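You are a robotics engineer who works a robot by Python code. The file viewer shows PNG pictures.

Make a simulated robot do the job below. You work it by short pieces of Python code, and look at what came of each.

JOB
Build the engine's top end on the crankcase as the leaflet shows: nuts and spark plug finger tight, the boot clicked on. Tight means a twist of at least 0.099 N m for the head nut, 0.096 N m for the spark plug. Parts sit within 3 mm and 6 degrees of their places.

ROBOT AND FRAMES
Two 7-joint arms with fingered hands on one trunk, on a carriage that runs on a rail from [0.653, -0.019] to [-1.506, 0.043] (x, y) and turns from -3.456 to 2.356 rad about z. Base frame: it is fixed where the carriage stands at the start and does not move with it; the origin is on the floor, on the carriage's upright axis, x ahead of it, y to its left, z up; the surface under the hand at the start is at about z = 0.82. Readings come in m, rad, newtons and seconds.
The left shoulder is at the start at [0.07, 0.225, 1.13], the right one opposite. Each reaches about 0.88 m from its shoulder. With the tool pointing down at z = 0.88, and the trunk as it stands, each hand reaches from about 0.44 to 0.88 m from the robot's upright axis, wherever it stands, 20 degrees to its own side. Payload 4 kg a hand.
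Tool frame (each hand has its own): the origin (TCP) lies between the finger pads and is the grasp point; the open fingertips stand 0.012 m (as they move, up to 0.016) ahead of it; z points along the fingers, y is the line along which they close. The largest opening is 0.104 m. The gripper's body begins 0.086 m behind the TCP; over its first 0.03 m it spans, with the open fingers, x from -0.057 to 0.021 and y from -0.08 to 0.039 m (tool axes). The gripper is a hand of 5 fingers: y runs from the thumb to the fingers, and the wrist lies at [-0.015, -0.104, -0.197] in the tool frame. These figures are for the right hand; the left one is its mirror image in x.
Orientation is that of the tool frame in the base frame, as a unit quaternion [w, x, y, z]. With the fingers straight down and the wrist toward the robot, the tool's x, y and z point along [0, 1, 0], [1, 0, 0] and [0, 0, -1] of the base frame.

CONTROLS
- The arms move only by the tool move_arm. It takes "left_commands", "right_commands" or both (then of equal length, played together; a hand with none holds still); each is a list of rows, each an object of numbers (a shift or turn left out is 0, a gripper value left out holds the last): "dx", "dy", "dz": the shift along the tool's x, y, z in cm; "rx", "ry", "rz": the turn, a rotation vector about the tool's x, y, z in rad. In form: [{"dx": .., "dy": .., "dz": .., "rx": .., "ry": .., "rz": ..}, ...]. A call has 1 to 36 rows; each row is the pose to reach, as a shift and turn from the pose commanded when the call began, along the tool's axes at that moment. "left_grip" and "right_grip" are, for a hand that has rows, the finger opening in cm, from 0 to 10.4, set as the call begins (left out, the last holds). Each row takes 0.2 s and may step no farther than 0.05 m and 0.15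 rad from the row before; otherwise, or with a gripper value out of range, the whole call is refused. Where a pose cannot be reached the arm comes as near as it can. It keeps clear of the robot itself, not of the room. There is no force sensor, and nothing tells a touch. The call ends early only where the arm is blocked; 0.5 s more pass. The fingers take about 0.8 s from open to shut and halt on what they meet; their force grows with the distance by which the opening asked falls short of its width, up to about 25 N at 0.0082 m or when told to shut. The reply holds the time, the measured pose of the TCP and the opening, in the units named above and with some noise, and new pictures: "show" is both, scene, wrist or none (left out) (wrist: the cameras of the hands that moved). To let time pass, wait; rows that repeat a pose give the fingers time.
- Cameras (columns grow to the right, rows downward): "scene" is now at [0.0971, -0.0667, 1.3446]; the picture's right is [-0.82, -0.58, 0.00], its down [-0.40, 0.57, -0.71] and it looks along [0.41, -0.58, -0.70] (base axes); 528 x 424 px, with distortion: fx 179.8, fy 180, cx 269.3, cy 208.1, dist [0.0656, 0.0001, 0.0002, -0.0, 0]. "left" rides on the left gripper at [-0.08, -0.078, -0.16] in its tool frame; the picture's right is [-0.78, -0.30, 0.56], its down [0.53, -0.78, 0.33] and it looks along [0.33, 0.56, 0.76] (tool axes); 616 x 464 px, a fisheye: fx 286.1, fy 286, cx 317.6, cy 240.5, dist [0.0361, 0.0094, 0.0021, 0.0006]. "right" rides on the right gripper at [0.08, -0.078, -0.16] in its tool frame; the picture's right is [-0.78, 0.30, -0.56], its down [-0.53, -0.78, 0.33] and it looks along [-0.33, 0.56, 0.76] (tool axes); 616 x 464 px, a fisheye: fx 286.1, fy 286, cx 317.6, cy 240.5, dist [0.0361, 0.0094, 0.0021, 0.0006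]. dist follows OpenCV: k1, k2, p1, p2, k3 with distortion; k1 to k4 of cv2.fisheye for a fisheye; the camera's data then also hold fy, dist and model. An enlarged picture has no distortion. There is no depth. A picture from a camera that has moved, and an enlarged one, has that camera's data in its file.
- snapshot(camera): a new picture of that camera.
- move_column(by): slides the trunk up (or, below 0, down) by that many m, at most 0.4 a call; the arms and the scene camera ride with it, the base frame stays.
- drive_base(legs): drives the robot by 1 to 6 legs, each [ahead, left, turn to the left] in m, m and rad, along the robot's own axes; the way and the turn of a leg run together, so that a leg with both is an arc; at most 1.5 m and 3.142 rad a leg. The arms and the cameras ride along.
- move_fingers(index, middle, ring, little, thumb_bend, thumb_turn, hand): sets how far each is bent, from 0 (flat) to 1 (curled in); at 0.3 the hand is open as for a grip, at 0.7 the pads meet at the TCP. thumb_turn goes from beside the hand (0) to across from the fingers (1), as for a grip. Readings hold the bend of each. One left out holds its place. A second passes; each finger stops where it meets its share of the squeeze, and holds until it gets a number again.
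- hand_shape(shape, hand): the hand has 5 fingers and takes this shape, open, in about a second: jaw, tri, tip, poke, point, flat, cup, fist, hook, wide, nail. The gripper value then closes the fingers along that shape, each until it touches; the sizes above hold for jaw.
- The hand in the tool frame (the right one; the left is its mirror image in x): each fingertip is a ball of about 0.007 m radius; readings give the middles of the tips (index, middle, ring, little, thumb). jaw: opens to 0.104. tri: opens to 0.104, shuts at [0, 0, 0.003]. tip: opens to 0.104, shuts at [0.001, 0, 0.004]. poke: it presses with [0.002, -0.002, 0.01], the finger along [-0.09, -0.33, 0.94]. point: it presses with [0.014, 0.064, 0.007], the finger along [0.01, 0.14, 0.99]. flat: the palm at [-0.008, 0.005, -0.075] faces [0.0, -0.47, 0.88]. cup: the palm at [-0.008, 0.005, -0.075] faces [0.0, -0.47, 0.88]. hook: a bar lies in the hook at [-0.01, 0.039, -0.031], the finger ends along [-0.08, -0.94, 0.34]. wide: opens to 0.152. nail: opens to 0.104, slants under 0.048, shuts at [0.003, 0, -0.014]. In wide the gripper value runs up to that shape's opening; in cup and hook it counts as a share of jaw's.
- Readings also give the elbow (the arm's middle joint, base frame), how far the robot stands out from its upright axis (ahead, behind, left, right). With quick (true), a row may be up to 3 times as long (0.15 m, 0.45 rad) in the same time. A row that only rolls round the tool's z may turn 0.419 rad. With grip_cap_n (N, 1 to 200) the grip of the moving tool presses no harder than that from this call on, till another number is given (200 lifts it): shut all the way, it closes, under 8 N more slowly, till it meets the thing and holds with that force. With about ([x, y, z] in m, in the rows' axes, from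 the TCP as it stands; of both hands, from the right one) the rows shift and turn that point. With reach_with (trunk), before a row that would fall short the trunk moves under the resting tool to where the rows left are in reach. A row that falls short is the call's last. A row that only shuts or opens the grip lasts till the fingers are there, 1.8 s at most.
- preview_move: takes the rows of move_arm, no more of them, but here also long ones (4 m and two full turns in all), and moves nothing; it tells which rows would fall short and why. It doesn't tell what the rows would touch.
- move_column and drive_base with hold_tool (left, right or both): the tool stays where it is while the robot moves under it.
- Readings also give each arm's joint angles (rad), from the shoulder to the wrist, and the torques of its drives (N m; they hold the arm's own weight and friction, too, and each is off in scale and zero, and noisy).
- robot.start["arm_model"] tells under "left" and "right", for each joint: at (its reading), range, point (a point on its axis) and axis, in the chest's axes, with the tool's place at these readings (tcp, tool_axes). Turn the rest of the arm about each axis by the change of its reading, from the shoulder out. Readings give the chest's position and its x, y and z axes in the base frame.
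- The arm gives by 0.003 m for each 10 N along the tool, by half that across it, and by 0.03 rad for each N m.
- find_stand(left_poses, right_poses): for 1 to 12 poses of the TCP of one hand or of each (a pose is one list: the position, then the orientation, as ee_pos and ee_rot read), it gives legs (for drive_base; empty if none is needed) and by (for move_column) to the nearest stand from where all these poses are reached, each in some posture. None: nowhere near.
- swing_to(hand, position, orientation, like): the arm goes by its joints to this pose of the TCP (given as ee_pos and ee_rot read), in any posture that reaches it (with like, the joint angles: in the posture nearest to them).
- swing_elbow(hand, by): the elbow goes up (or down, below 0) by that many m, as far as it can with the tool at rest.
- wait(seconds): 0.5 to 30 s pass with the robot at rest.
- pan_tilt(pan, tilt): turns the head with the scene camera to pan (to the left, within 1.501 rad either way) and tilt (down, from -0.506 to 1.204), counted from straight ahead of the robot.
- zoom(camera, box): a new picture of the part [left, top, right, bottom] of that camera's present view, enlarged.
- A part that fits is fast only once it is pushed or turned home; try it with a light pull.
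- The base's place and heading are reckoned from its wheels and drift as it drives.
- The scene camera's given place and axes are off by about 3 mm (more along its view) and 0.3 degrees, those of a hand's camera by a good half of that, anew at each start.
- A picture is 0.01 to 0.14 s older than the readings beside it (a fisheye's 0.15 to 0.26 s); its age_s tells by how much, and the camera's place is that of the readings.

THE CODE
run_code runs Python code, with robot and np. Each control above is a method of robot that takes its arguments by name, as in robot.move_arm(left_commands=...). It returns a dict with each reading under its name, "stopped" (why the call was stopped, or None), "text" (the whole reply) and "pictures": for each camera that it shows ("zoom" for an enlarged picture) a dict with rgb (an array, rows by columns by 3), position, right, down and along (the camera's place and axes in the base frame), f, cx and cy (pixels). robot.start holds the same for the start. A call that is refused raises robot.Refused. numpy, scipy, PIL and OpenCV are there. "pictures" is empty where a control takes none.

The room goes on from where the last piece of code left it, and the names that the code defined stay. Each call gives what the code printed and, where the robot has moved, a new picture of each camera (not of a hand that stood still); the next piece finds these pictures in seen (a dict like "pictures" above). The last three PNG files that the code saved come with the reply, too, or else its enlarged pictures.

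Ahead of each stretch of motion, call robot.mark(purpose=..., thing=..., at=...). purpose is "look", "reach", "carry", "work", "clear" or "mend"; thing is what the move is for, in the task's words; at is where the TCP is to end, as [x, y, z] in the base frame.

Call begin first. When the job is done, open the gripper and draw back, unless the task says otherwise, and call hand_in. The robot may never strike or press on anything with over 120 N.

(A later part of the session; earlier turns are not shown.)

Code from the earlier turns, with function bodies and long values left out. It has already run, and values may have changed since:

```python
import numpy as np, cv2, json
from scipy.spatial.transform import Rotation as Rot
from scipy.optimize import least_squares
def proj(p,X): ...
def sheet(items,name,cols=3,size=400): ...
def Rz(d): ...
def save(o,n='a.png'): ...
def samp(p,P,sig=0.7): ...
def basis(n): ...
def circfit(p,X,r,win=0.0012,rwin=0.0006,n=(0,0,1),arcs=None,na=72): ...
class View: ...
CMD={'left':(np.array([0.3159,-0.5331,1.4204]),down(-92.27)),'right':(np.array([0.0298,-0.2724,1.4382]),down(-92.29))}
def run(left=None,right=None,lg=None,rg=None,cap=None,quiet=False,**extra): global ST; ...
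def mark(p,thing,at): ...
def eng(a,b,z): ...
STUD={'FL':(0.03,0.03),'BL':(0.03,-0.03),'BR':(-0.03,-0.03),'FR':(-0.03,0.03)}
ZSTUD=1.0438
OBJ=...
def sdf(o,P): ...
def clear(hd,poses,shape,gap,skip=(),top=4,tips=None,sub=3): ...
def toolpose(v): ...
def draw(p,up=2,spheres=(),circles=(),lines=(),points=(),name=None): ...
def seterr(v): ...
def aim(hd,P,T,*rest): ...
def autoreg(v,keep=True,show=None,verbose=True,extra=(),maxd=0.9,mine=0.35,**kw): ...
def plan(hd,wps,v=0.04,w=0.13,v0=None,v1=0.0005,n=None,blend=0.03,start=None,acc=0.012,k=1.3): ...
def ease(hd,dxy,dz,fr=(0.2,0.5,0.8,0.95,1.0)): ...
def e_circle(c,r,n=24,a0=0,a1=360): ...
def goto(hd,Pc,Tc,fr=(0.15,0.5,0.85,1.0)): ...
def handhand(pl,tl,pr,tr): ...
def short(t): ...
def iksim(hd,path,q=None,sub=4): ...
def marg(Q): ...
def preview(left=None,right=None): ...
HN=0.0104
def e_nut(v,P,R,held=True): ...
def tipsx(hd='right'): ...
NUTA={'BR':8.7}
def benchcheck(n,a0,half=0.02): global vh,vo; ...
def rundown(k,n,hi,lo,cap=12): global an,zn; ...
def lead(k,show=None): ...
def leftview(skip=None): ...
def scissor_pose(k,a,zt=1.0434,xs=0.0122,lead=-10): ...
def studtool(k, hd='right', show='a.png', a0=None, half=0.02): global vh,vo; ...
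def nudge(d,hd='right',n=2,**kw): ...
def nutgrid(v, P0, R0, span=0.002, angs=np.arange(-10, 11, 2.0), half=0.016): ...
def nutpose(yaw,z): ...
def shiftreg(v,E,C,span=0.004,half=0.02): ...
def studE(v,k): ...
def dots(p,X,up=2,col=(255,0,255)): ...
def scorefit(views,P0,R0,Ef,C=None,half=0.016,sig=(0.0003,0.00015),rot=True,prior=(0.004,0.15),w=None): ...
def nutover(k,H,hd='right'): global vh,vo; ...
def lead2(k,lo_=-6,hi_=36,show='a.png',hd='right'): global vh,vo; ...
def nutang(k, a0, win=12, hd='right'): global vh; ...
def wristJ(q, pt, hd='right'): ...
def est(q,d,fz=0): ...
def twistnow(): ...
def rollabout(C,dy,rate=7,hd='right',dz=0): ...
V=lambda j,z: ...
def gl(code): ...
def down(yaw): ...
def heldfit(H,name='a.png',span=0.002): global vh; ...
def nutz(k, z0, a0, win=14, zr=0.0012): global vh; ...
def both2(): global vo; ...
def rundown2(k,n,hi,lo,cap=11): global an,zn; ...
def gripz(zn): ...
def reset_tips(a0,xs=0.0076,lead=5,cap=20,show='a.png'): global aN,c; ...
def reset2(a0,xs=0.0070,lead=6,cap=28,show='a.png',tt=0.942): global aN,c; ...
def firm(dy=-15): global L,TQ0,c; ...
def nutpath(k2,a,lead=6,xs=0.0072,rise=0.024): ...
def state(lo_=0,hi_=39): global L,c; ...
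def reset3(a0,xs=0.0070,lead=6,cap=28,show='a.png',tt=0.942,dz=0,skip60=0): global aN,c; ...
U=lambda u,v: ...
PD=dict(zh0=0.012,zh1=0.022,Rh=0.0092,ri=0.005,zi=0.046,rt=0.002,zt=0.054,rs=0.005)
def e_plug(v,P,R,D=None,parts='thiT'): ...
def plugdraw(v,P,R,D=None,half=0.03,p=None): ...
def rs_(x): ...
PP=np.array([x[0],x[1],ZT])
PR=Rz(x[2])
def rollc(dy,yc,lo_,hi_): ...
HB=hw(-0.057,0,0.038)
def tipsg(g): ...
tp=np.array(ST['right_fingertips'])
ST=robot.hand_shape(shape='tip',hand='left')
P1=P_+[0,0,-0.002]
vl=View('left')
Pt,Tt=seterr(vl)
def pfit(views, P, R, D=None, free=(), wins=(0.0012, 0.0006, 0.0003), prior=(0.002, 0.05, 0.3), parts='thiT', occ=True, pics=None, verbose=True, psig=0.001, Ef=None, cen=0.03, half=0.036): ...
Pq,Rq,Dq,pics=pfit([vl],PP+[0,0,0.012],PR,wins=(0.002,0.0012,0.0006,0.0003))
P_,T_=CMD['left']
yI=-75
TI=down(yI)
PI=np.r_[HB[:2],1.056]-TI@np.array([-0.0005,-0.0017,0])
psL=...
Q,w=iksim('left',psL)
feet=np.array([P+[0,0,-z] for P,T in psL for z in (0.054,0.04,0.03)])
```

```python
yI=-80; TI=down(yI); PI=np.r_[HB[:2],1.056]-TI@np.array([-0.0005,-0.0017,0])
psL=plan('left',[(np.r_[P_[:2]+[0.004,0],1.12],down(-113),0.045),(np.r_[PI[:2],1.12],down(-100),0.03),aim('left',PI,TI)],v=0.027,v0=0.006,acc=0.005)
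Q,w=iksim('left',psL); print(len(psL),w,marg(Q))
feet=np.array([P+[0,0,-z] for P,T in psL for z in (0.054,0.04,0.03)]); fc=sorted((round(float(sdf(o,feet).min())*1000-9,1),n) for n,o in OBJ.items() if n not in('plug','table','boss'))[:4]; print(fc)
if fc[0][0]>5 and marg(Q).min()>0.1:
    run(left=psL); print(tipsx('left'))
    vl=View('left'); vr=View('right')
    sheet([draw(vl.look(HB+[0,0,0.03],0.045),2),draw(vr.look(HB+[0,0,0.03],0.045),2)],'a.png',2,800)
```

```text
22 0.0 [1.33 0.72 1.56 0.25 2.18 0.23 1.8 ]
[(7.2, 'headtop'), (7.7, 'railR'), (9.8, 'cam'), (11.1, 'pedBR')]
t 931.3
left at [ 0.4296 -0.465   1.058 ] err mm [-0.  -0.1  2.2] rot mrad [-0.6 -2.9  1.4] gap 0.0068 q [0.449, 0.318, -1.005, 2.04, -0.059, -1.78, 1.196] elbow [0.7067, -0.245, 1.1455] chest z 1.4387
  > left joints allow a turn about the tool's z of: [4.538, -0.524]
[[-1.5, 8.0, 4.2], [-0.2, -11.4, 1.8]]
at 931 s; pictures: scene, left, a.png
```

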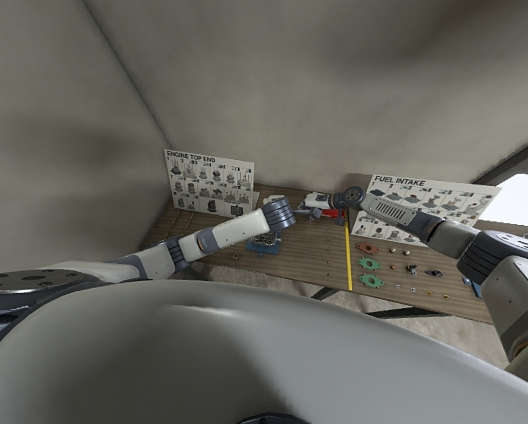

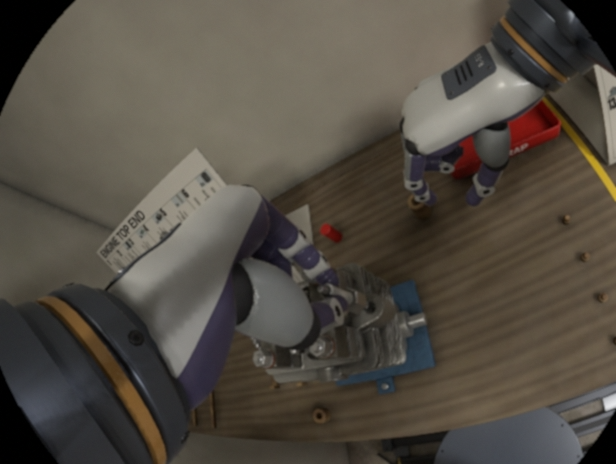

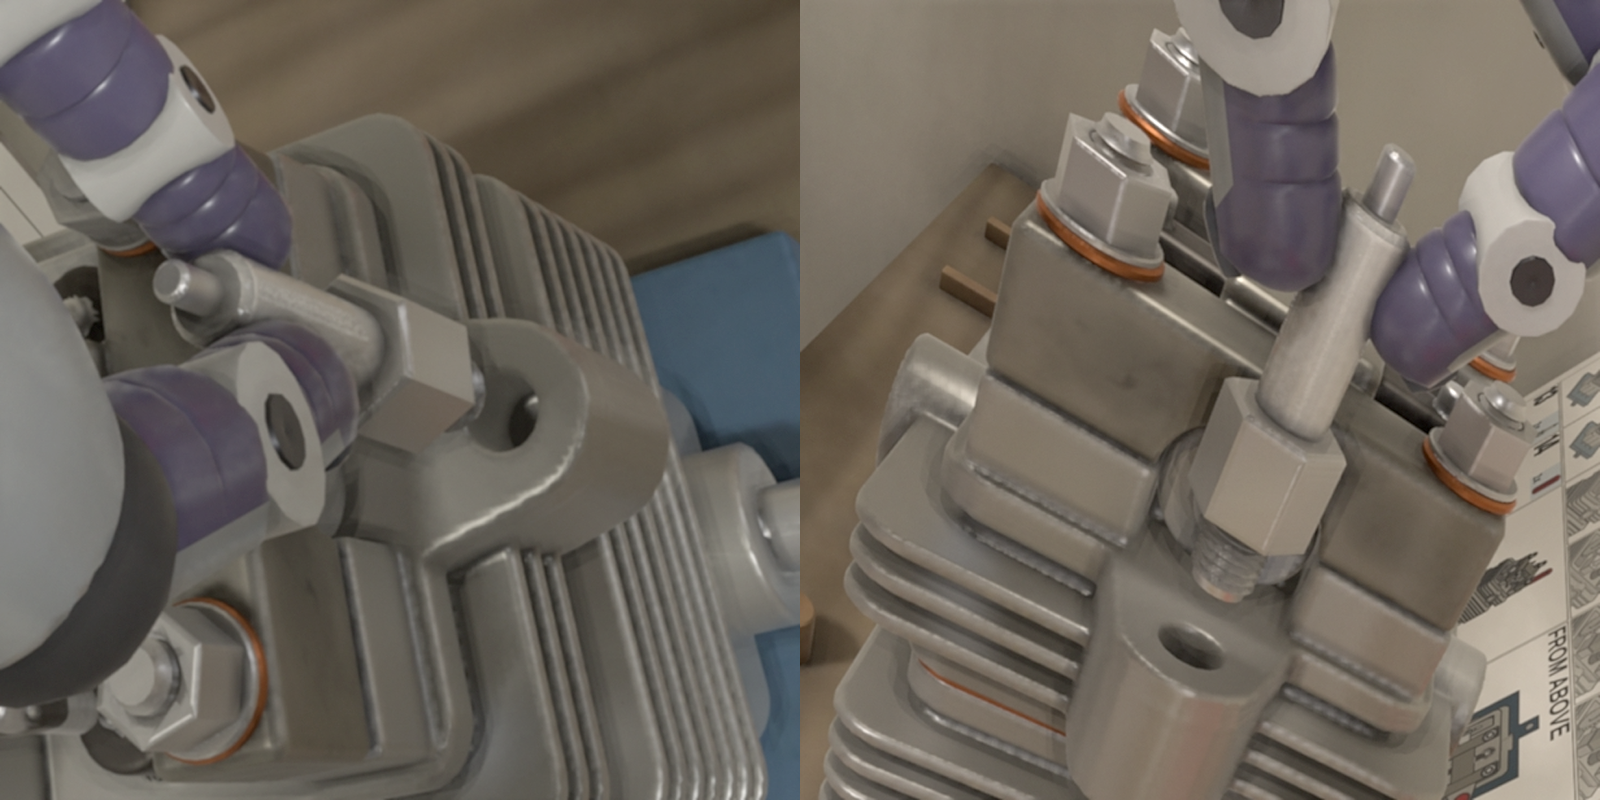

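```python
def e_engine(v,keys,hole=None):
    E=[]
    for kk in keys:
        S0=eng(*STUD[kk],ZSTUD); Pn=S0-[0,0,0.0131]; Rn=Rz(NUTA[kk])
        E+=[(Pn+Rn@x,Rn@t) for x,t in e_nut(v,Pn,Rn,False) if x[2]<HN-1e-4 or np.hypot(x[0],x[1])>0.005]+e_circle(S0,0.0029,20)
    if hole is not None: E+=e_circle(hole,RHOLE,60)
    return E
def rigid(v,E,wins=(0.002,0.001,0.0005,0.0003),prior=(0.002,0.003),verbose=True):
    # moves the view so that the world edges E fit
    X=np.array([e[0] for e in E]); Tn=np.array([e[1] for e in E]); cen=[]; 
    for x in X:
        if v.sees(x,3) and not any(np.linalg.norm(x-c_)<0.016 for c_ in cen): cen.append(X[np.linalg.norm(X-x,axis=1)<0.014].mean(0))
    raws=[v.look(c_,0.022)['raw'] for c_ in cen]; idx=np.linalg.norm(X[:,None]-np.array(cen)[None],axis=2); near=idx.min(1)<0.019; idx=idx.argmin(1); o0,R0_=v.o.copy(),v.R.copy(); x=np.zeros(6)
    for wn in wins:
        pics=[v.w(r) for r in raws]; cons=[]
        for i in np.where(near)[0]:
            p=pics[idx[i]]; d=X[i]-v.o; Dd=np.linalg.norm(d); nn=np.cross(d,Tn[i])
            if np.linalg.norm(nn)/Dd<0.25: continue
            nn/=np.linalg.norm(nn); ss=np.linspace(-wn*1.3,wn*1.3,41); Im=np.mean([samp(p,X[i]+ss[:,None]*nn+o*Tn[i],1.0) for o in(-0.0003,0,0.0003)],0)
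            if (Im[:,2]>Im[:,1]*1.04+1).mean()>0.3: continue
            G=np.linalg.norm(np.gradient(Im,axis=0),axis=-1)/np.sqrt(Im.mean(-1)+30)/(ss[1]-ss[0])*Dd/1500; kk=np.clip((G*np.exp(-(ss/wn)**2/2)).argmax(),1,39)
            if G[kk]<0.2: continue
            m=np.cross(X[i]+ss[kk]*nn-v.o,Tn[i]); m/=np.linalg.norm(m); cons.append((X[i],v.R.T@m,0.00012/min(1,G[kk])**.5))
        Xc=np.array([c_[0] for c_ in cons]); M=np.array([c_[1] for c_ in cons]); sg=np.array([c_[2] for c_ in cons])
        def res(x,raw=False):
            e=(((Xc-o0-x[:3])@(Rot.from_rotvec(x[3:]).as_matrix()@R0_))*M).sum(1)
            return e if raw else np.r_[e/sg,4*x[:3]/prior[0],4*x[3:]/prior[1]]
        x=least_squares(res,x,loss='cauchy',f_scale=max(1.5,wn/0.0003),x_scale=1e-3).x; v.o=o0+x[:3]; v.R=Rot.from_rotvec(x[3:]).as_matrix()@R0_
    if verbose: print(' ',v.cam,'rigid',len(cons),np.round(x*1000,2),'med',round(float(np.median(abs(res(x,True))))*1000,3))
def coarse(v,E,C,span=0.004,half=0.03):
    sh,s=shiftreg(v,E,C,span=span,half=half); v.o=v.o-sh; return np.round(sh*1000,1),s
RHOLE=0.0052
vl=View('left'); vr=View('right')
print(coarse(vl,e_engine(vl,['FR']),eng(*STUD['FR'],ZSTUD-0.006),half=0.02),coarse(vr,e_engine(vr,['FR']),eng(*STUD['FR'],ZSTUD-0.006),span=0.006,half=0.02))
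rigid(vl,e_engine(vl,['FR','FL']),wins=(0.0008,0.0005,0.0003)); rigid(vr,e_engine(vr,['FR','BR']),wins=(0.0012,0.0006,0.0003))
sheet([dots(v.look(HB+[0.012,0,0.03],0.05),np.array([e[0] for e in e_engine(v,['FR','BR'],HB)])) for v in (vl,vr)],'a.png',2,800)
```

```text
(array([-0.1, -0.5,  0. ]), 0.339) (array([ 0.2, -0.6,  0.4]), 0.438)
  left rigid 292 [ -0.36  -0.04  -4.17  -5.64 -11.16   5.01] med 0.051
  right rigid 303 [ 0.64 -0.12 -0.23 -0.02  0.05 -0.02] med 0.093
at 931 s; pictures: a.png
```

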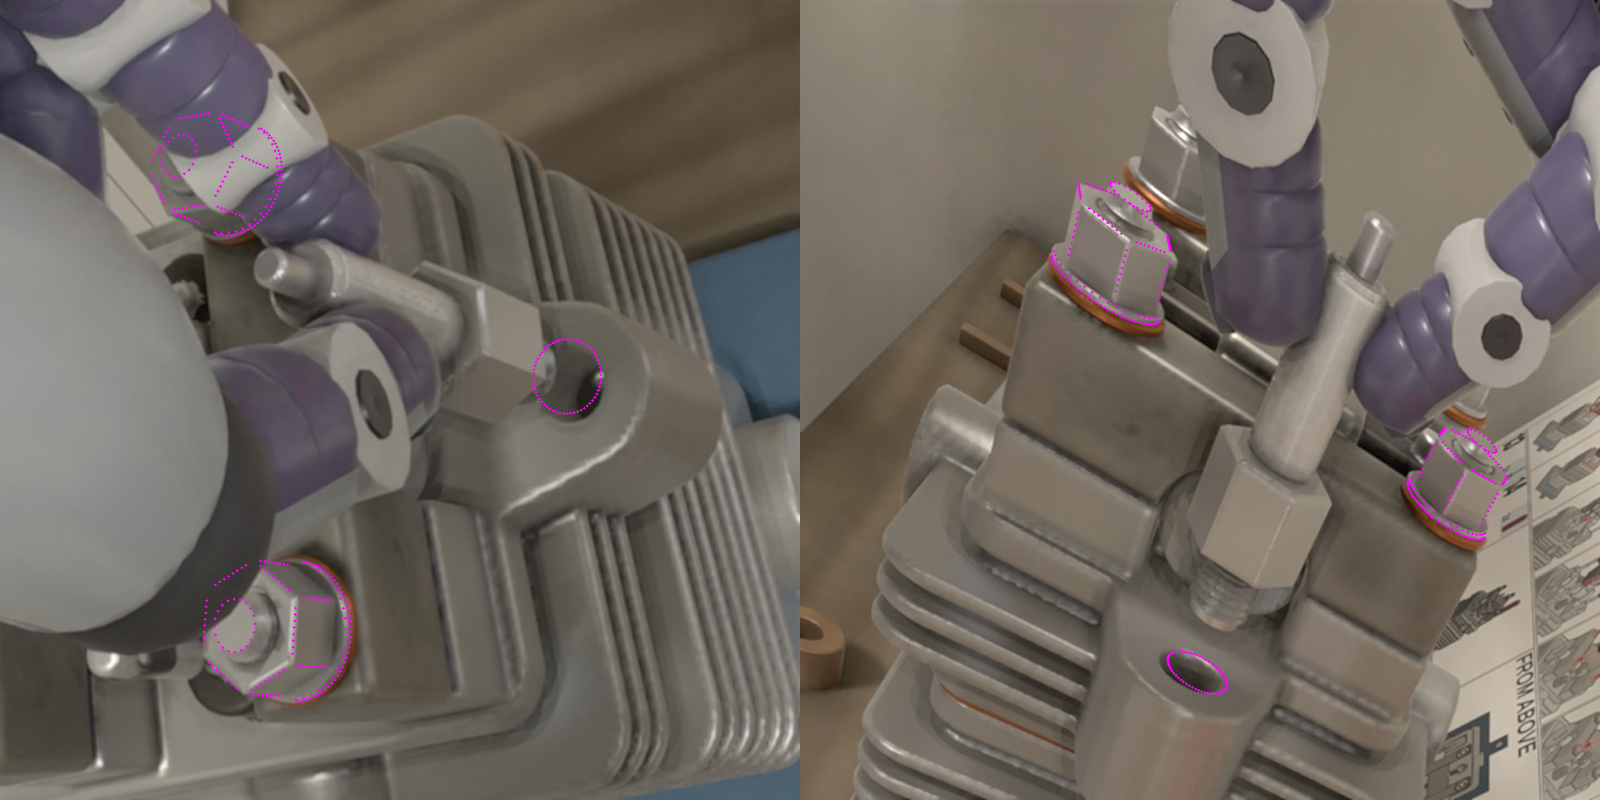

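```python
p=vr.look(HB,0.014); c_,r_,q_=circfit(p,HB,0.0052,win=0.002,rwin=0.0006); print(c_,r_,q_,(c_-HB)*1000)
vl=View('left'); print(coarse(vl,e_engine(vl,['FR']),eng(*STUD['FR'],ZSTUD-0.006),half=0.02))
p2=vl.look(HB,0.014); c2,r2,q2=circfit(p2,HB,0.0052,win=0.002,rwin=0.0006); print(c2,r2,q2,(c2-HB)*1000)
sheet([draw(p2,2,circles=[(c2,r2)]),draw(p,2,circles=[(c_,r_)])],'a.png',2,800)
```

```text
[ 0.4275 -0.4611  0.9933] 0.0051097832309234545 0.34380021460295934 [-0.987  1.425  0.   ]
(array([-0.1, -0.5,  0. ]), 0.341)
[ 0.4268 -0.4608  0.9933] 0.004635256031082626 0.302267433132011 [-1.7718  1.805   0.    ]
at 931 s; pictures: a.png
```

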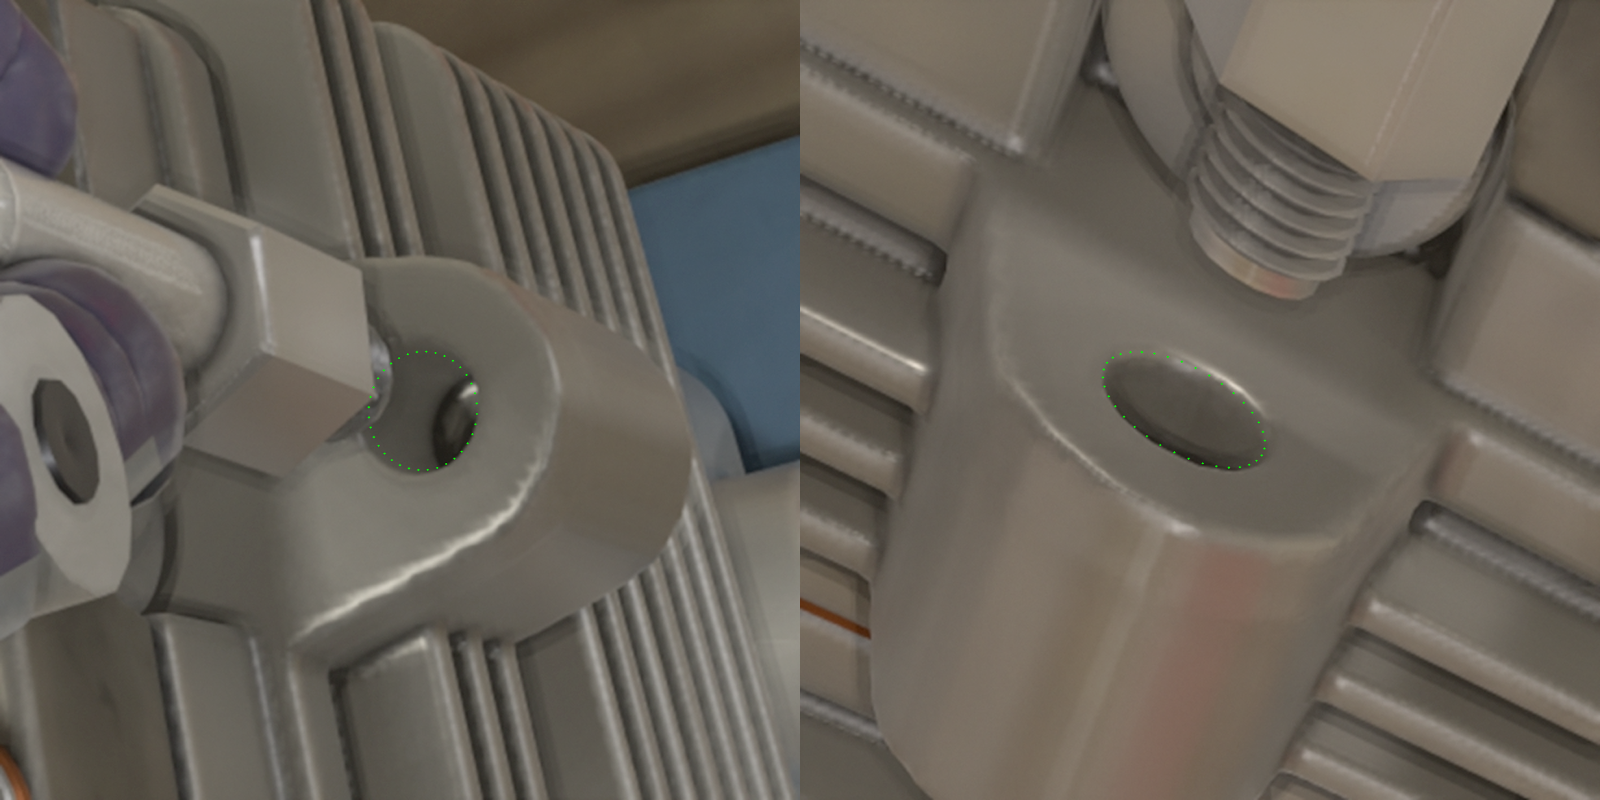

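```python
HB=np.array([0.4275,-0.4611,0.9933]); RHOLE=0.00515
def holereg(v,span=0.002,a0=0,a1=360):
    return coarse(v,e_circle(HB,RHOLE,60,a0,a1),HB,span=span,half=0.012)
print(holereg(vl),holereg(vr,span=0.0006))
def boost(im): 
    lab=cv2.cvtColor(im,cv2.COLOR_RGB2LAB); lab[...,0]=cv2.createCLAHE(3.0,(3,3)).apply(lab[...,0]); return cv2.cvtColor(lab,cv2.COLOR_LAB2RGB)
Pt,Tt=toolpose(vl); P0_=Pt+Tt@np.array([-0.0006,-0.0017,0.0535]); PD.update(Rh=0.0092,rs=0.0049)
Pq,Rq,Dq,pics=pfit([vl,vr],P0_,Rz(16+35),wins=(0.003,0.002,0.0012,0.0006,0.0003),prior=(0.003,0.05,0.3),free=('zh0','zh1','zi','zt','Rh','ri','rs','rt'),psig=0.0015)
print('foot - hole',np.round((Pq-HB)*1000,2))
sheet([boost(dots(pics[j],np.r_[Pq+np.array([e[0] for e in e_plug(v,Pq,Rq,Dq)[0]])[e_plug(v,Pq,Rq,Dq)[1]]@Rq.T,np.array([e[0] for e in e_circle(HB,RHOLE,40)])])) for j,v in enumerate((vl,vr))],'a.png',2,800)
```

```text
(array([-0.4, -0. , -0.1]), 0.345) (array([-0.1, -0.2, -0.1]), 0.453)
fit [('left', 169, 0.074), ('right', 179, 0.088)] foot [ 0.4277 -0.4613  1.0054] axis [ 0.028 -0.037  0.999] angle 51.7 {'zh0': np.float64(11.68), 'zh1': np.float64(28.08), 'zi': np.float64(54.94), 'zt': np.float64(61.65), 'Rh': np.float64(9.18), 'ri': np.float64(5.09), 'rs': np.float64(4.13), 'rt': np.float64(2.22)}
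foot - hole [ 0.24 -0.19 12.12]
at 931 s; pictures: a.png
```

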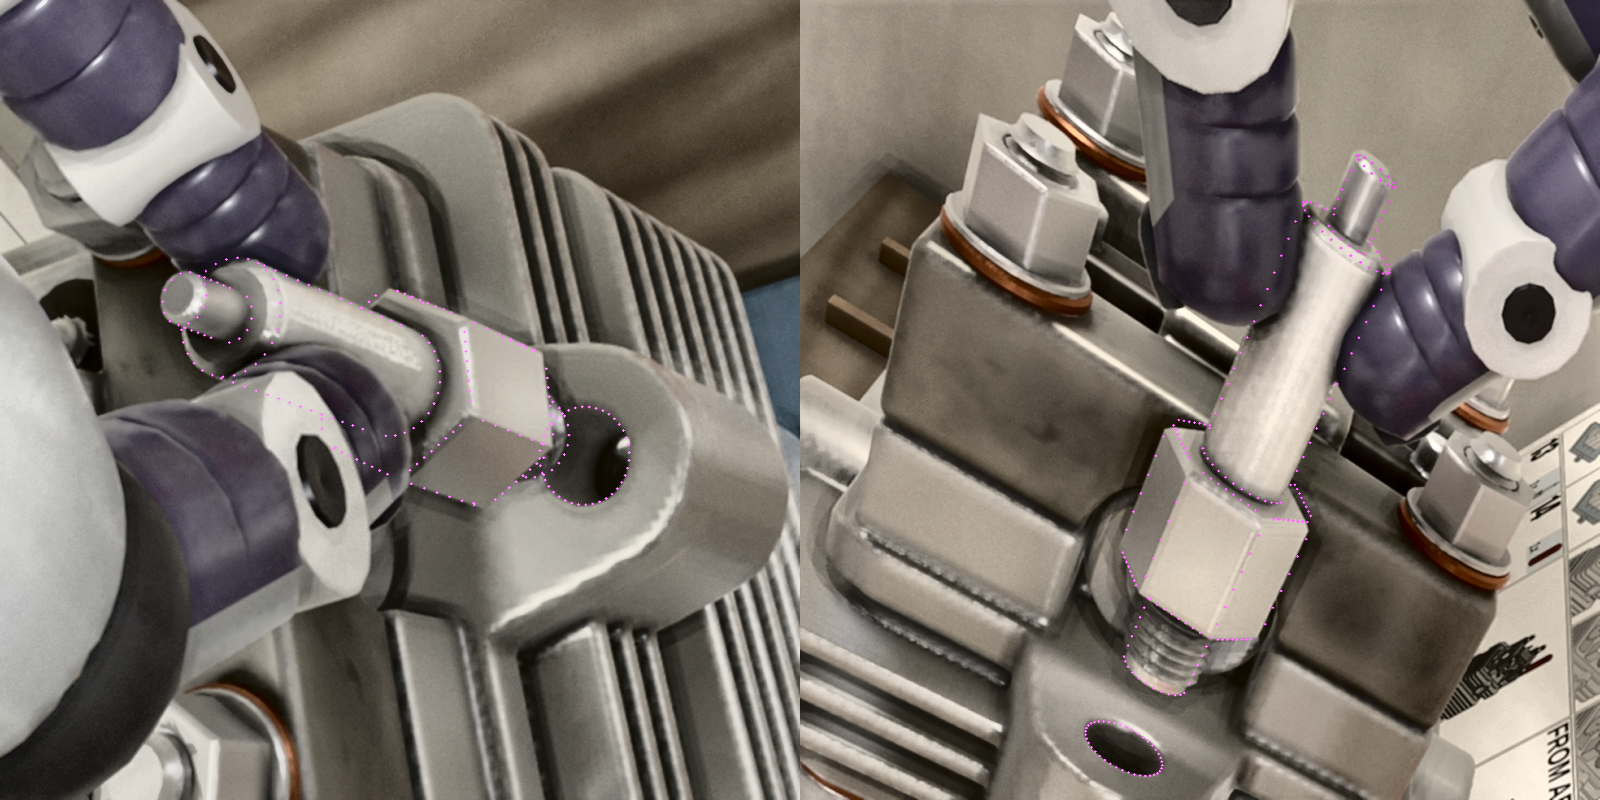

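```python
PD.update(zh0=0.012,zh1=0.028,zi=0.055,zt=0.062,Rh=0.0092,ri=0.005,rs=0.0046,rt=0.0021)
def plugview(P0,R0_,wins=(0.002,0.0012,0.0006,0.0003),show='a.png',useL=True,prior=(0.002,0.05,0.3),parts='hiT'):
    global vl,vr
    vr=View('right'); coarse(vr,e_engine(vr,['FR']),eng(*STUD['FR'],ZSTUD-0.006),span=0.006,half=0.02); rigid(vr,e_engine(vr,['FR','BR']),wins=(0.0008,0.0004,0.0003),prior=(0.001,0.0015),verbose=False); vr.o=vr.o+DVR; V=[vr]
    if useL:
        vl=View('left'); coarse(vl,e_engine(vl,['FR']),eng(*STUD['FR'],ZSTUD-0.006),half=0.02); vl.o=vl.o+DVL; V=[vl,vr]
    P,R,D,pics=pfit(V,P0,R0_,wins=wins,prior=prior,parts=parts); print('   foot - hole',np.round((P-HB)*1000,2),'top - hole',np.round((P+R[:,2]*0.05-HB)[:2]*1000,2))
    if show:
        ims=[]
        for v,p in zip(V,pics): E,ok=e_plug(v,P,R,D,parts); ims.append(boost(dots(p,np.r_[P+np.array([e[0] for e in E])[ok]@R.T,np.array([e[0] for e in e_circle(HB,RHOLE,40)])])))
        sheet(ims,show,len(ims),800)
    return P,R
DVR=np.array([0.0001,0.0002,0.0001]); DVL=np.array([0.0004,0,0.0001])
run(left=ease('left',[-0.0002,0.0002],-0.0135,fr=(0.15,0.45,0.75,0.93,1.0)),quiet=False); print(tipsx('left'))
Pq,Rq=plugview(Pq+[0,0,-0.0135],Rq)
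```

```text
t 932.6
left at [ 0.4291 -0.4669  1.0441] err mm [-0.3 -2.2  1.8] rot mrad [ 1.2 -0.7 -0.6] gap 0.0072 q [0.433, 0.323, -1.011, 2.012, -0.072, -1.742, 1.204] elbow [0.7092, -0.2402, 1.1456] chest z 1.4387
  > left joints allow a turn about the tool's z of: [4.538, -0.698]
[[-1.7, 7.5, 3.7], [-0.5, -9.8, 1.3]]
fit [('left', 150, 0.097), ('right', 157, 0.104)] foot [ 0.427  -0.4606  0.9931] axis [ 0.033 -0.066  0.997] angle 51.1 {}
   foot - hole [-0.5   0.53 -0.23] top - hole [ 1.17 -2.78]
at 933 s; pictures: scene, left, a.png
```

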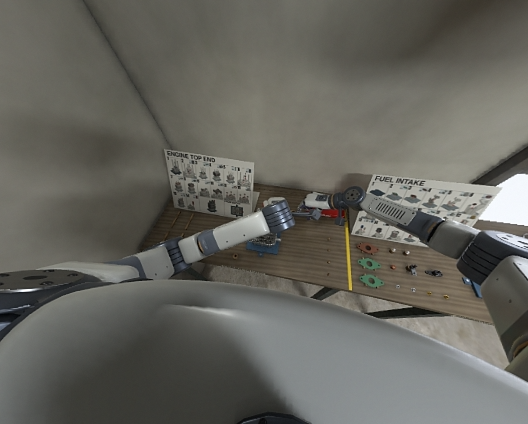

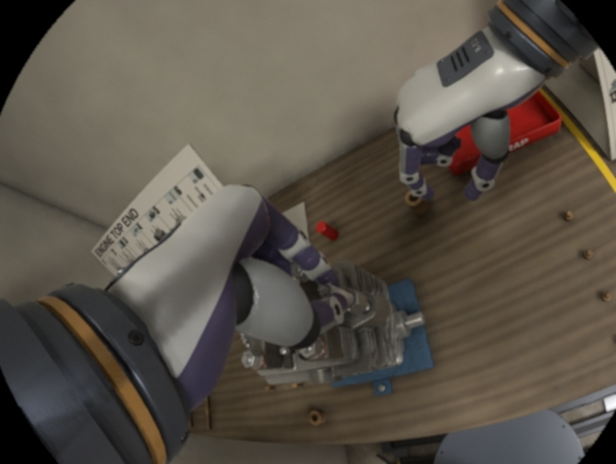

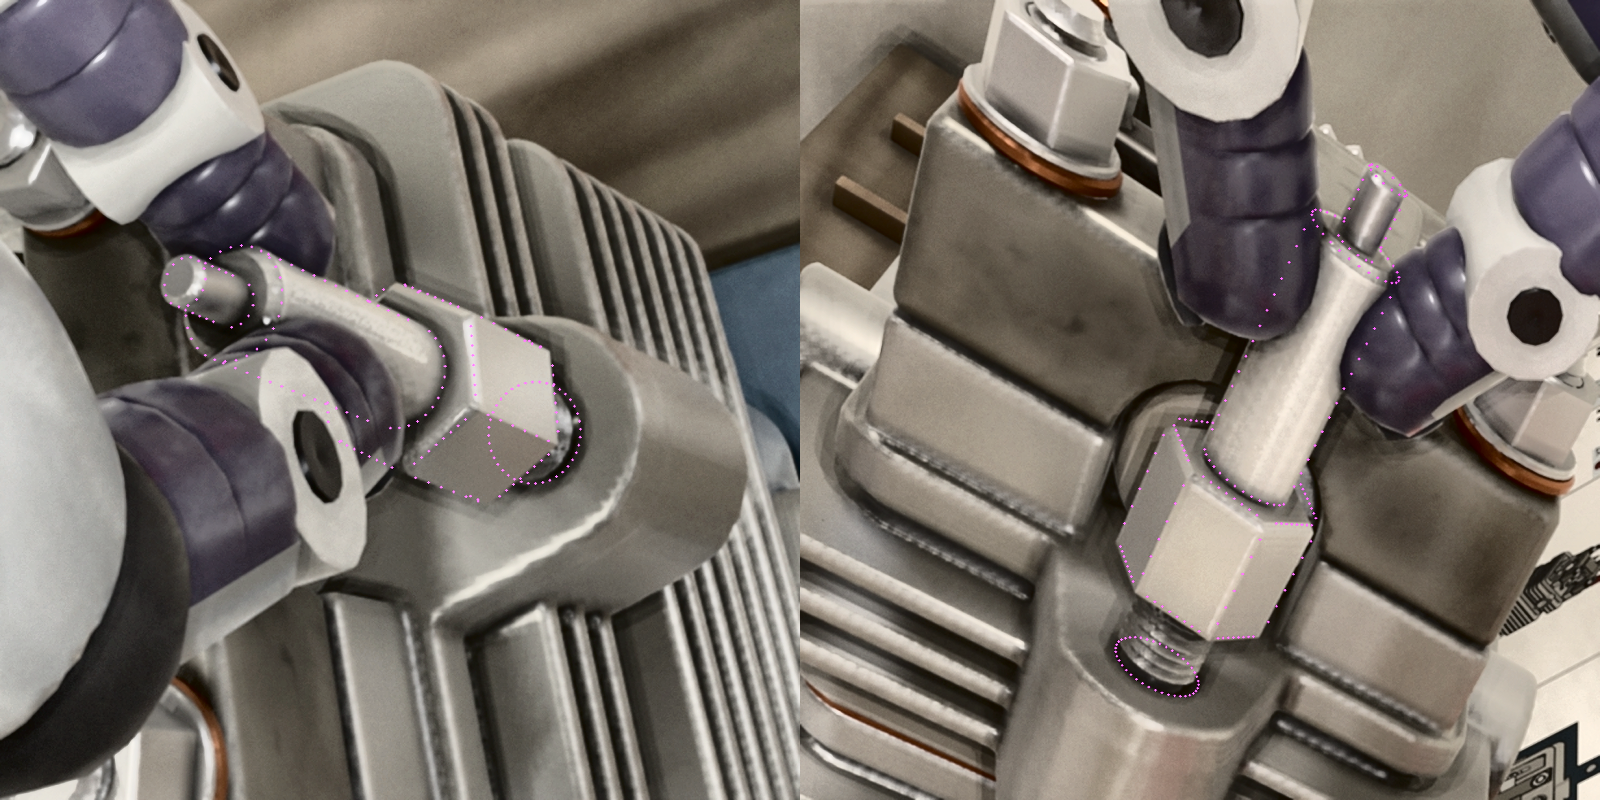

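```python
def about(P,T,C,Rv,d=np.zeros(3)):
    R_=Rot.from_rotvec(Rv).as_matrix(); return C+R_@(P-C)+d,R_@T
P_,T_=CMD['left']; Rv=np.cross(Rq[:,2],[0,0,1.])*np.array([1.0,0.7,1]); print(Rv)
d=np.r_[(HB-Pq)[:2],0]
ps=[about(P_,T_,Pq,Rv*f,d*f+[0,0,z]) for f,z in ((0.5,0),(1,-0.0005),(1,-0.002),(1,-0.004))]
run(left=ps); print(tipsx('left'))
Pq,Rq=plugview(np.r_[HB[:2],Pq[2]-0.003],Rz(51),wins=(0.003,0.002,0.0012,0.0006,0.0003))
```

```text
[-0.0663 -0.0234  0.    ]
t 933.8
left at [ 0.4293 -0.4625  1.0421] err mm [ 0.5 -0.6  3.6] rot mrad [-0.8  0.7 -0.5] gap 0.004 q [0.419, 0.33, -1.059, 2.023, -0.164, -1.728, 1.23] elbow [0.7105, -0.2343, 1.1431] chest z 1.4386
  > left joints allow a turn about the tool's z of: [4.712, -0.698]
[[-2.4, 4.7, 3.8], [-1.3, -8.6, 2.1]]
fit [('left', 150, 0.097), ('right', 141, 0.109)] foot [ 0.4271 -0.461   0.9874] axis [ 0.008 -0.001  1.   ] angle 49.5 {}
   foot - hole [-0.39  0.11 -5.93] top - hole [0.03 0.07]
at 934 s; pictures: scene, left, a.png
```

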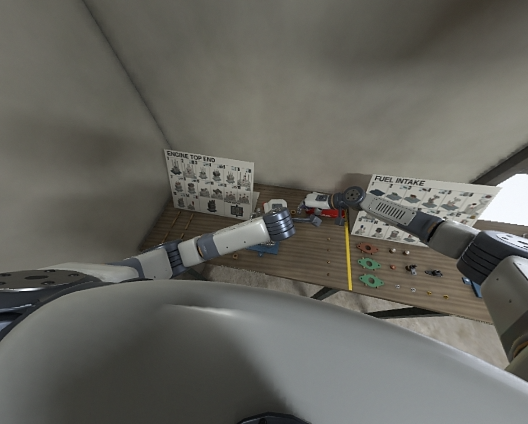

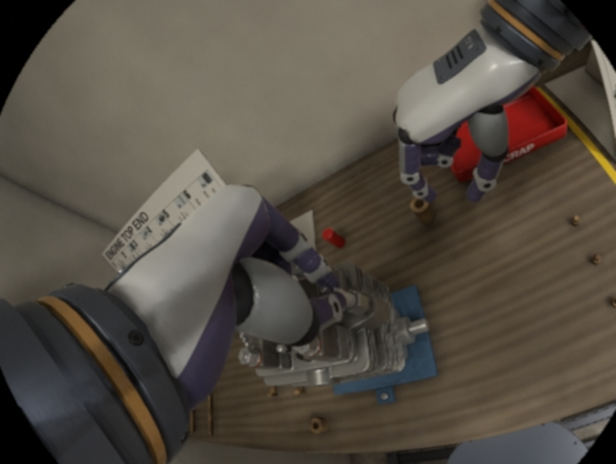

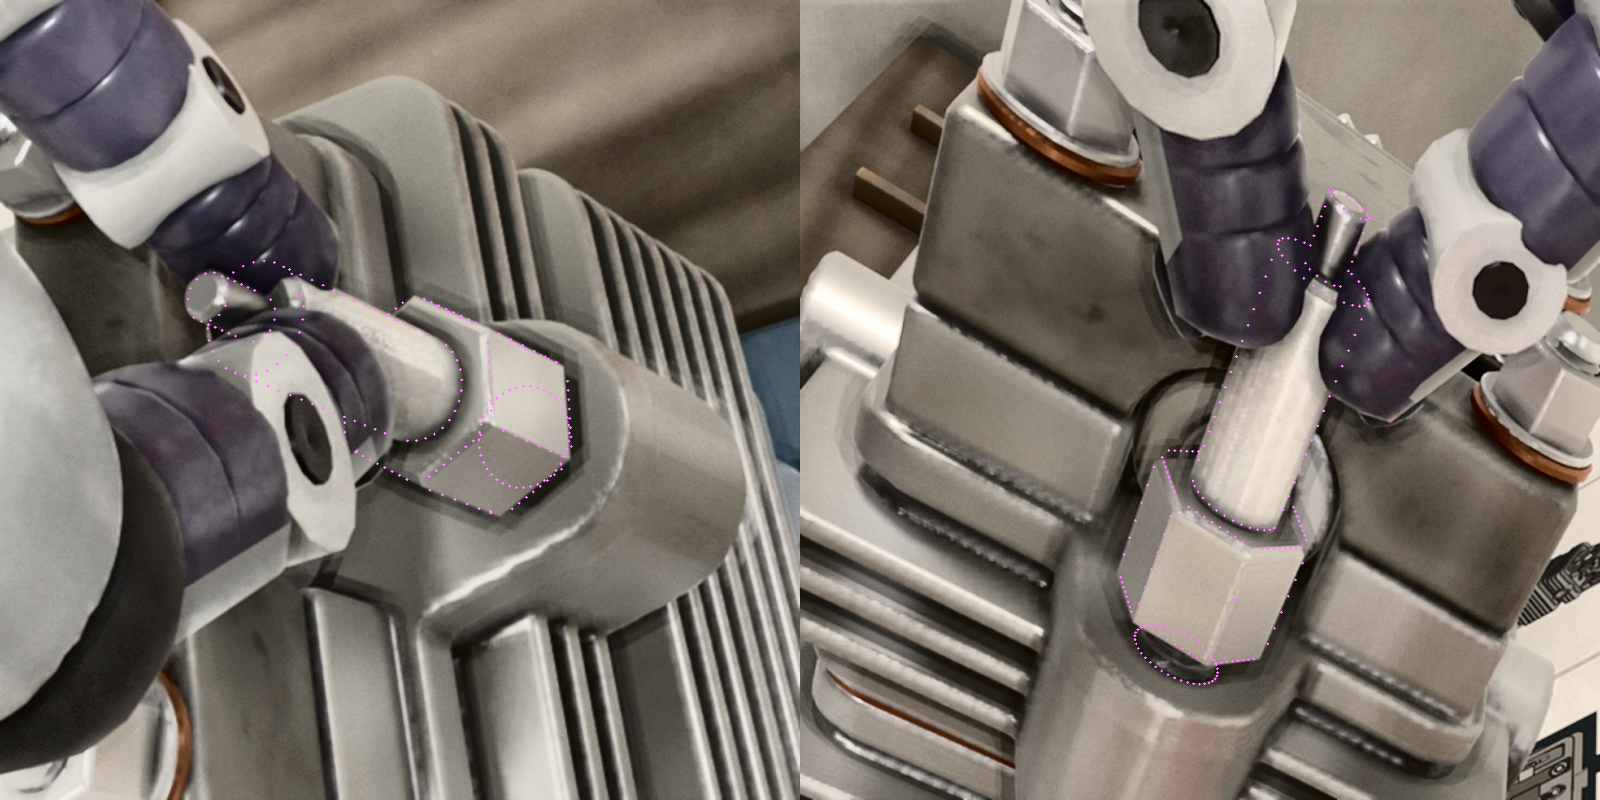

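```python
Pt,Tt=toolpose(vl); print('true-cmd',np.round((Pt-CMD['left'][0])*1000,1))
EL=np.array([0.0,0.0003,0.0015]); PC=np.array([-0.0008,-0.0015,0])
def lhold(yaw,z): T=down(yaw); return np.r_[HB[:2],z]-T@PC-EL,T
mark('work','spark plug',np.r_[HB[:2],1.04])
P2,T2=lhold(-70,1.0405)
ps=[CMD['left']]+goto('left',P2,T2,fr=(0.3,0.7,1))
run(left=ps,lg=2.2,cap=200); print(tipsx('left'))
Pq,Rq=plugview(Pq,Rq); Pt,Tt=toolpose(vl); print('true-cmd',np.round((Pt-CMD['left'][0])*1000,1),'insulator top in tool',np.round(Tt.T@(Pq+Rq[:,2]*PD['zi']-Pt)*1000,1))
```

```text
true-cmd [-0.4 -0.5  4. ]
t 935.9
left at [ 0.4306 -0.4613  1.0411] err mm [1.8 1.2 2.1] rot mrad [ 2.7 -3.6 -1.3] gap 0.0224 q [0.417, 0.258, -1.009, 1.974, -0.154, -1.852, 1.316] elbow [0.6887, -0.2386, 1.1396] chest z 1.438
  > left joints allow a turn about the tool's z of: [4.712, -0.524]
[[-0.9, 18.2, 3.6], [0.1, -19.0, 3.8]]
fit [('left', 104, 0.071), ('right', 106, 0.139)] foot [ 0.4295 -0.4611  0.9866] axis [-0.044  0.012  0.999] angle 42.5 {}
   foot - hole [ 1.97 -0.03 -6.69] top - hole [-0.22  0.58]
true-cmd [ 2.9 -2.4  2.7] insulator top in tool [-2.8 -5.8  0.1]
at 936 s; pictures: scene, left, a.png
```

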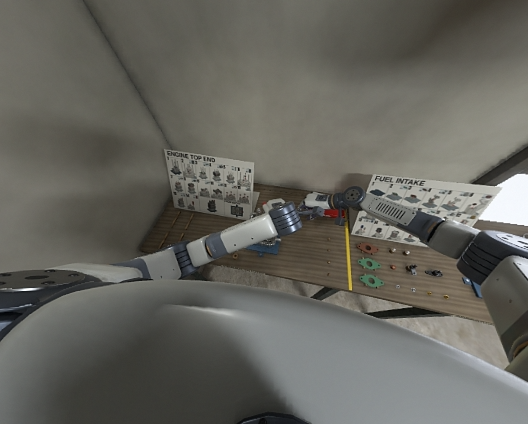

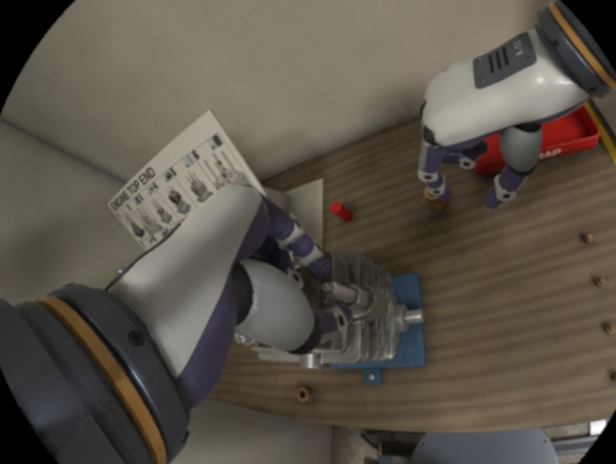

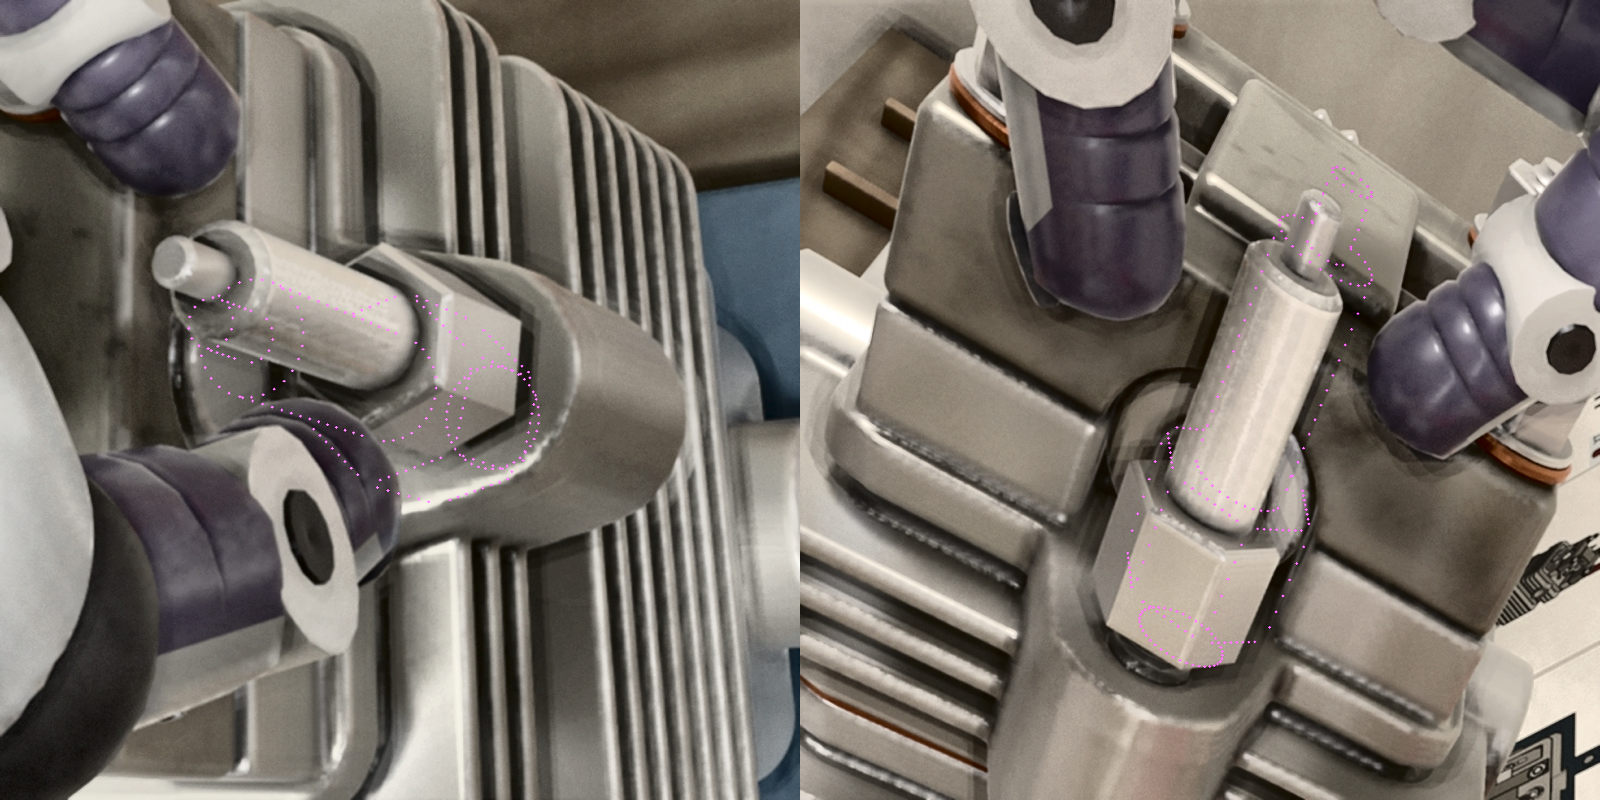

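```python
REF=pics[1]
def planeimg(p,C,ea,eb,ha,hb,res=0.0001):
    A,B=np.meshgrid(np.arange(-ha,ha+1e-9,res),np.arange(-hb,hb+1e-9,res)); X=C+A[...,None]*ea+B[...,None]*eb
    uv=proj(p,X.reshape(-1,3)).astype(np.float32).reshape(*A.shape,2); g=cv2.remap(p['rgb'],uv[...,0],uv[...,1],cv2.INTER_CUBIC).astype(np.float32).mean(-1); return g
def hp(g): return cv2.GaussianBlur(g,(0,0),1.5)-cv2.GaussianBlur(g,(0,0),12)
def rightview(verbose=False):
    v=View('right'); C=HB+[0.008,0.021,-0.004]; d=C-np.array(REF['position']); ea,eb=basis(d)
    p=v.look(C,0.022); t=hp(planeimg(REF,C,ea,eb,0.008,0.008)); g=hp(planeimg(p,C,ea,eb,0.014,0.014)); r=cv2.matchTemplate(g,t,cv2.TM_CCOEFF_NORMED); j,i=np.unravel_index(r.argmax(),r.shape); j,i=np.clip([j,i],1,len(r)-2)
    di=0.5*(r[j,i-1]-r[j,i+1])/(r[j,i-1]-2*r[j,i]+r[j,i+1]); dj=0.5*(r[j-1,i]-r[j+1,i])/(r[j-1,i]-2*r[j,i]+r[j+1,i]); m=(len(r)-1)/2
    sh=((i+di-m)*ea+(j+dj-m)*eb)*0.0001; v.o=v.o-sh
    if verbose or r.max()<0.7: print('   right view shift',np.round(sh*1000,2),round(float(r.max()),2))
    return v
def plugscore(v,p,P,R,parts='hi'):
    E,ok=e_plug(v,P,R,PD,parts); X=P+np.array([e[0] for e in E])[ok]@R.T; Tn=np.array([e[1] for e in E])[ok]@R.T; d=X-v.o; d/=np.linalg.norm(d,axis=1)[:,None]; nn=np.cross(d,Tn); nn/=np.linalg.norm(nn,axis=1)[:,None]; return X,nn
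def plugstate(z0,a0,zr=0.002,ar=30,show='a.png',left=True,tilt=0.004):
    # depth and flats' angle of the plug on the hole's axis by the right camera; its place in the left tool by the left camera
    global vr,vl,PZ,PA_,PT
    vr=rightview(); p=vr.look(np.r_[HB[:2],z0+0.028],0.034); best=(-1,); dz=np.arange(-zr,zr+1e-9,0.00015)
    for a in np.arange(a0-ar,a0+ar+.1,2.5):
        X,nn=plugscore(vr,p,np.r_[HB[:2],z0],Rz(a),'h'); Y=X[None]+dz[:,None,None]*[0,0,1]; A=samp(p,Y+nn*0.0002,0.8); B=samp(p,Y-nn*0.0002,0.8)
        pur=lambda I:(I[...,2]>I[...,1]*1.04+1); sc=np.where(pur(A)|pur(B),0.2,np.sqrt(np.linalg.norm(A-B,axis=-1)/(A.mean(-1)+B.mean(-1)+60))).mean(1)
        if sc.max()>best[0]: best=(sc.max(),a,z0+dz[sc.argmax()])
    P,R,D,_=pfit([vr],np.r_[HB[:2],best[2]],Rz(best[1]),wins=(0.0008,0.0005,0.0003),prior=([0.0001,0.0004,0.001],tilt,0.1),parts='hiT',pics=[p],verbose=False,cen=0.015)
    PZ=P[2]; PA_=np.degrees(np.arctan2(R[1,0],R[0,0])); E,ok=e_plug(vr,P,R,PD,'hiT'); ims=[boost(dots(p,P+np.array([e[0] for e in E])[ok]@R.T))]
    s='   plug depth %.2f angle %.1f score %.2f side %.2f lean %s'%((HB[2]-PZ)*1000,PA_%60,best[0],(P[1]-HB[1])*1000,np.round(R[:2,2],3))
    if left:
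        vl=View('left'); E,ok=e_plug(vl,P,R,PD,'hiT'); Ew=[(P+R@e[0],R@e[1]) for e,o_ in zip(E,ok) if o_]; sh,sc=coarse(vl,Ew,P+[0,0,0.035],span=0.004,half=0.03); Pt,Tt=toolpose(vl)
        PT=Tt.T@(P+R[:,2]*PD['zi']-Pt); s+=' | insulator top in tool %s true-cmd %s (%.2f)'%(np.round(PT*1000,1),np.round((Pt-CMD['left'][0])*1000,1),sc)
        if show: ims.insert(0,boost(dots(vl.look(P+[0,0,0.035],0.03),np.array([e[0] for e in Ew]))))
    print(s)
    if show: sheet(ims,show,len(ims),800)
vr=rightview(True)
plugstate(0.9874,50,tilt=0.02)
```

```text
right view shift [-0.08 -0.69 -0.19] 0.84
   plug depth 6.28 angle 49.9 score 0.33 side -0.04 lean [0.003 0.001] | insulator top in tool [-2.7 -0.5 -1.8] true-cmd [1.5 1.9 1.2] (0.34)
at 936 s; pictures: a.png
```

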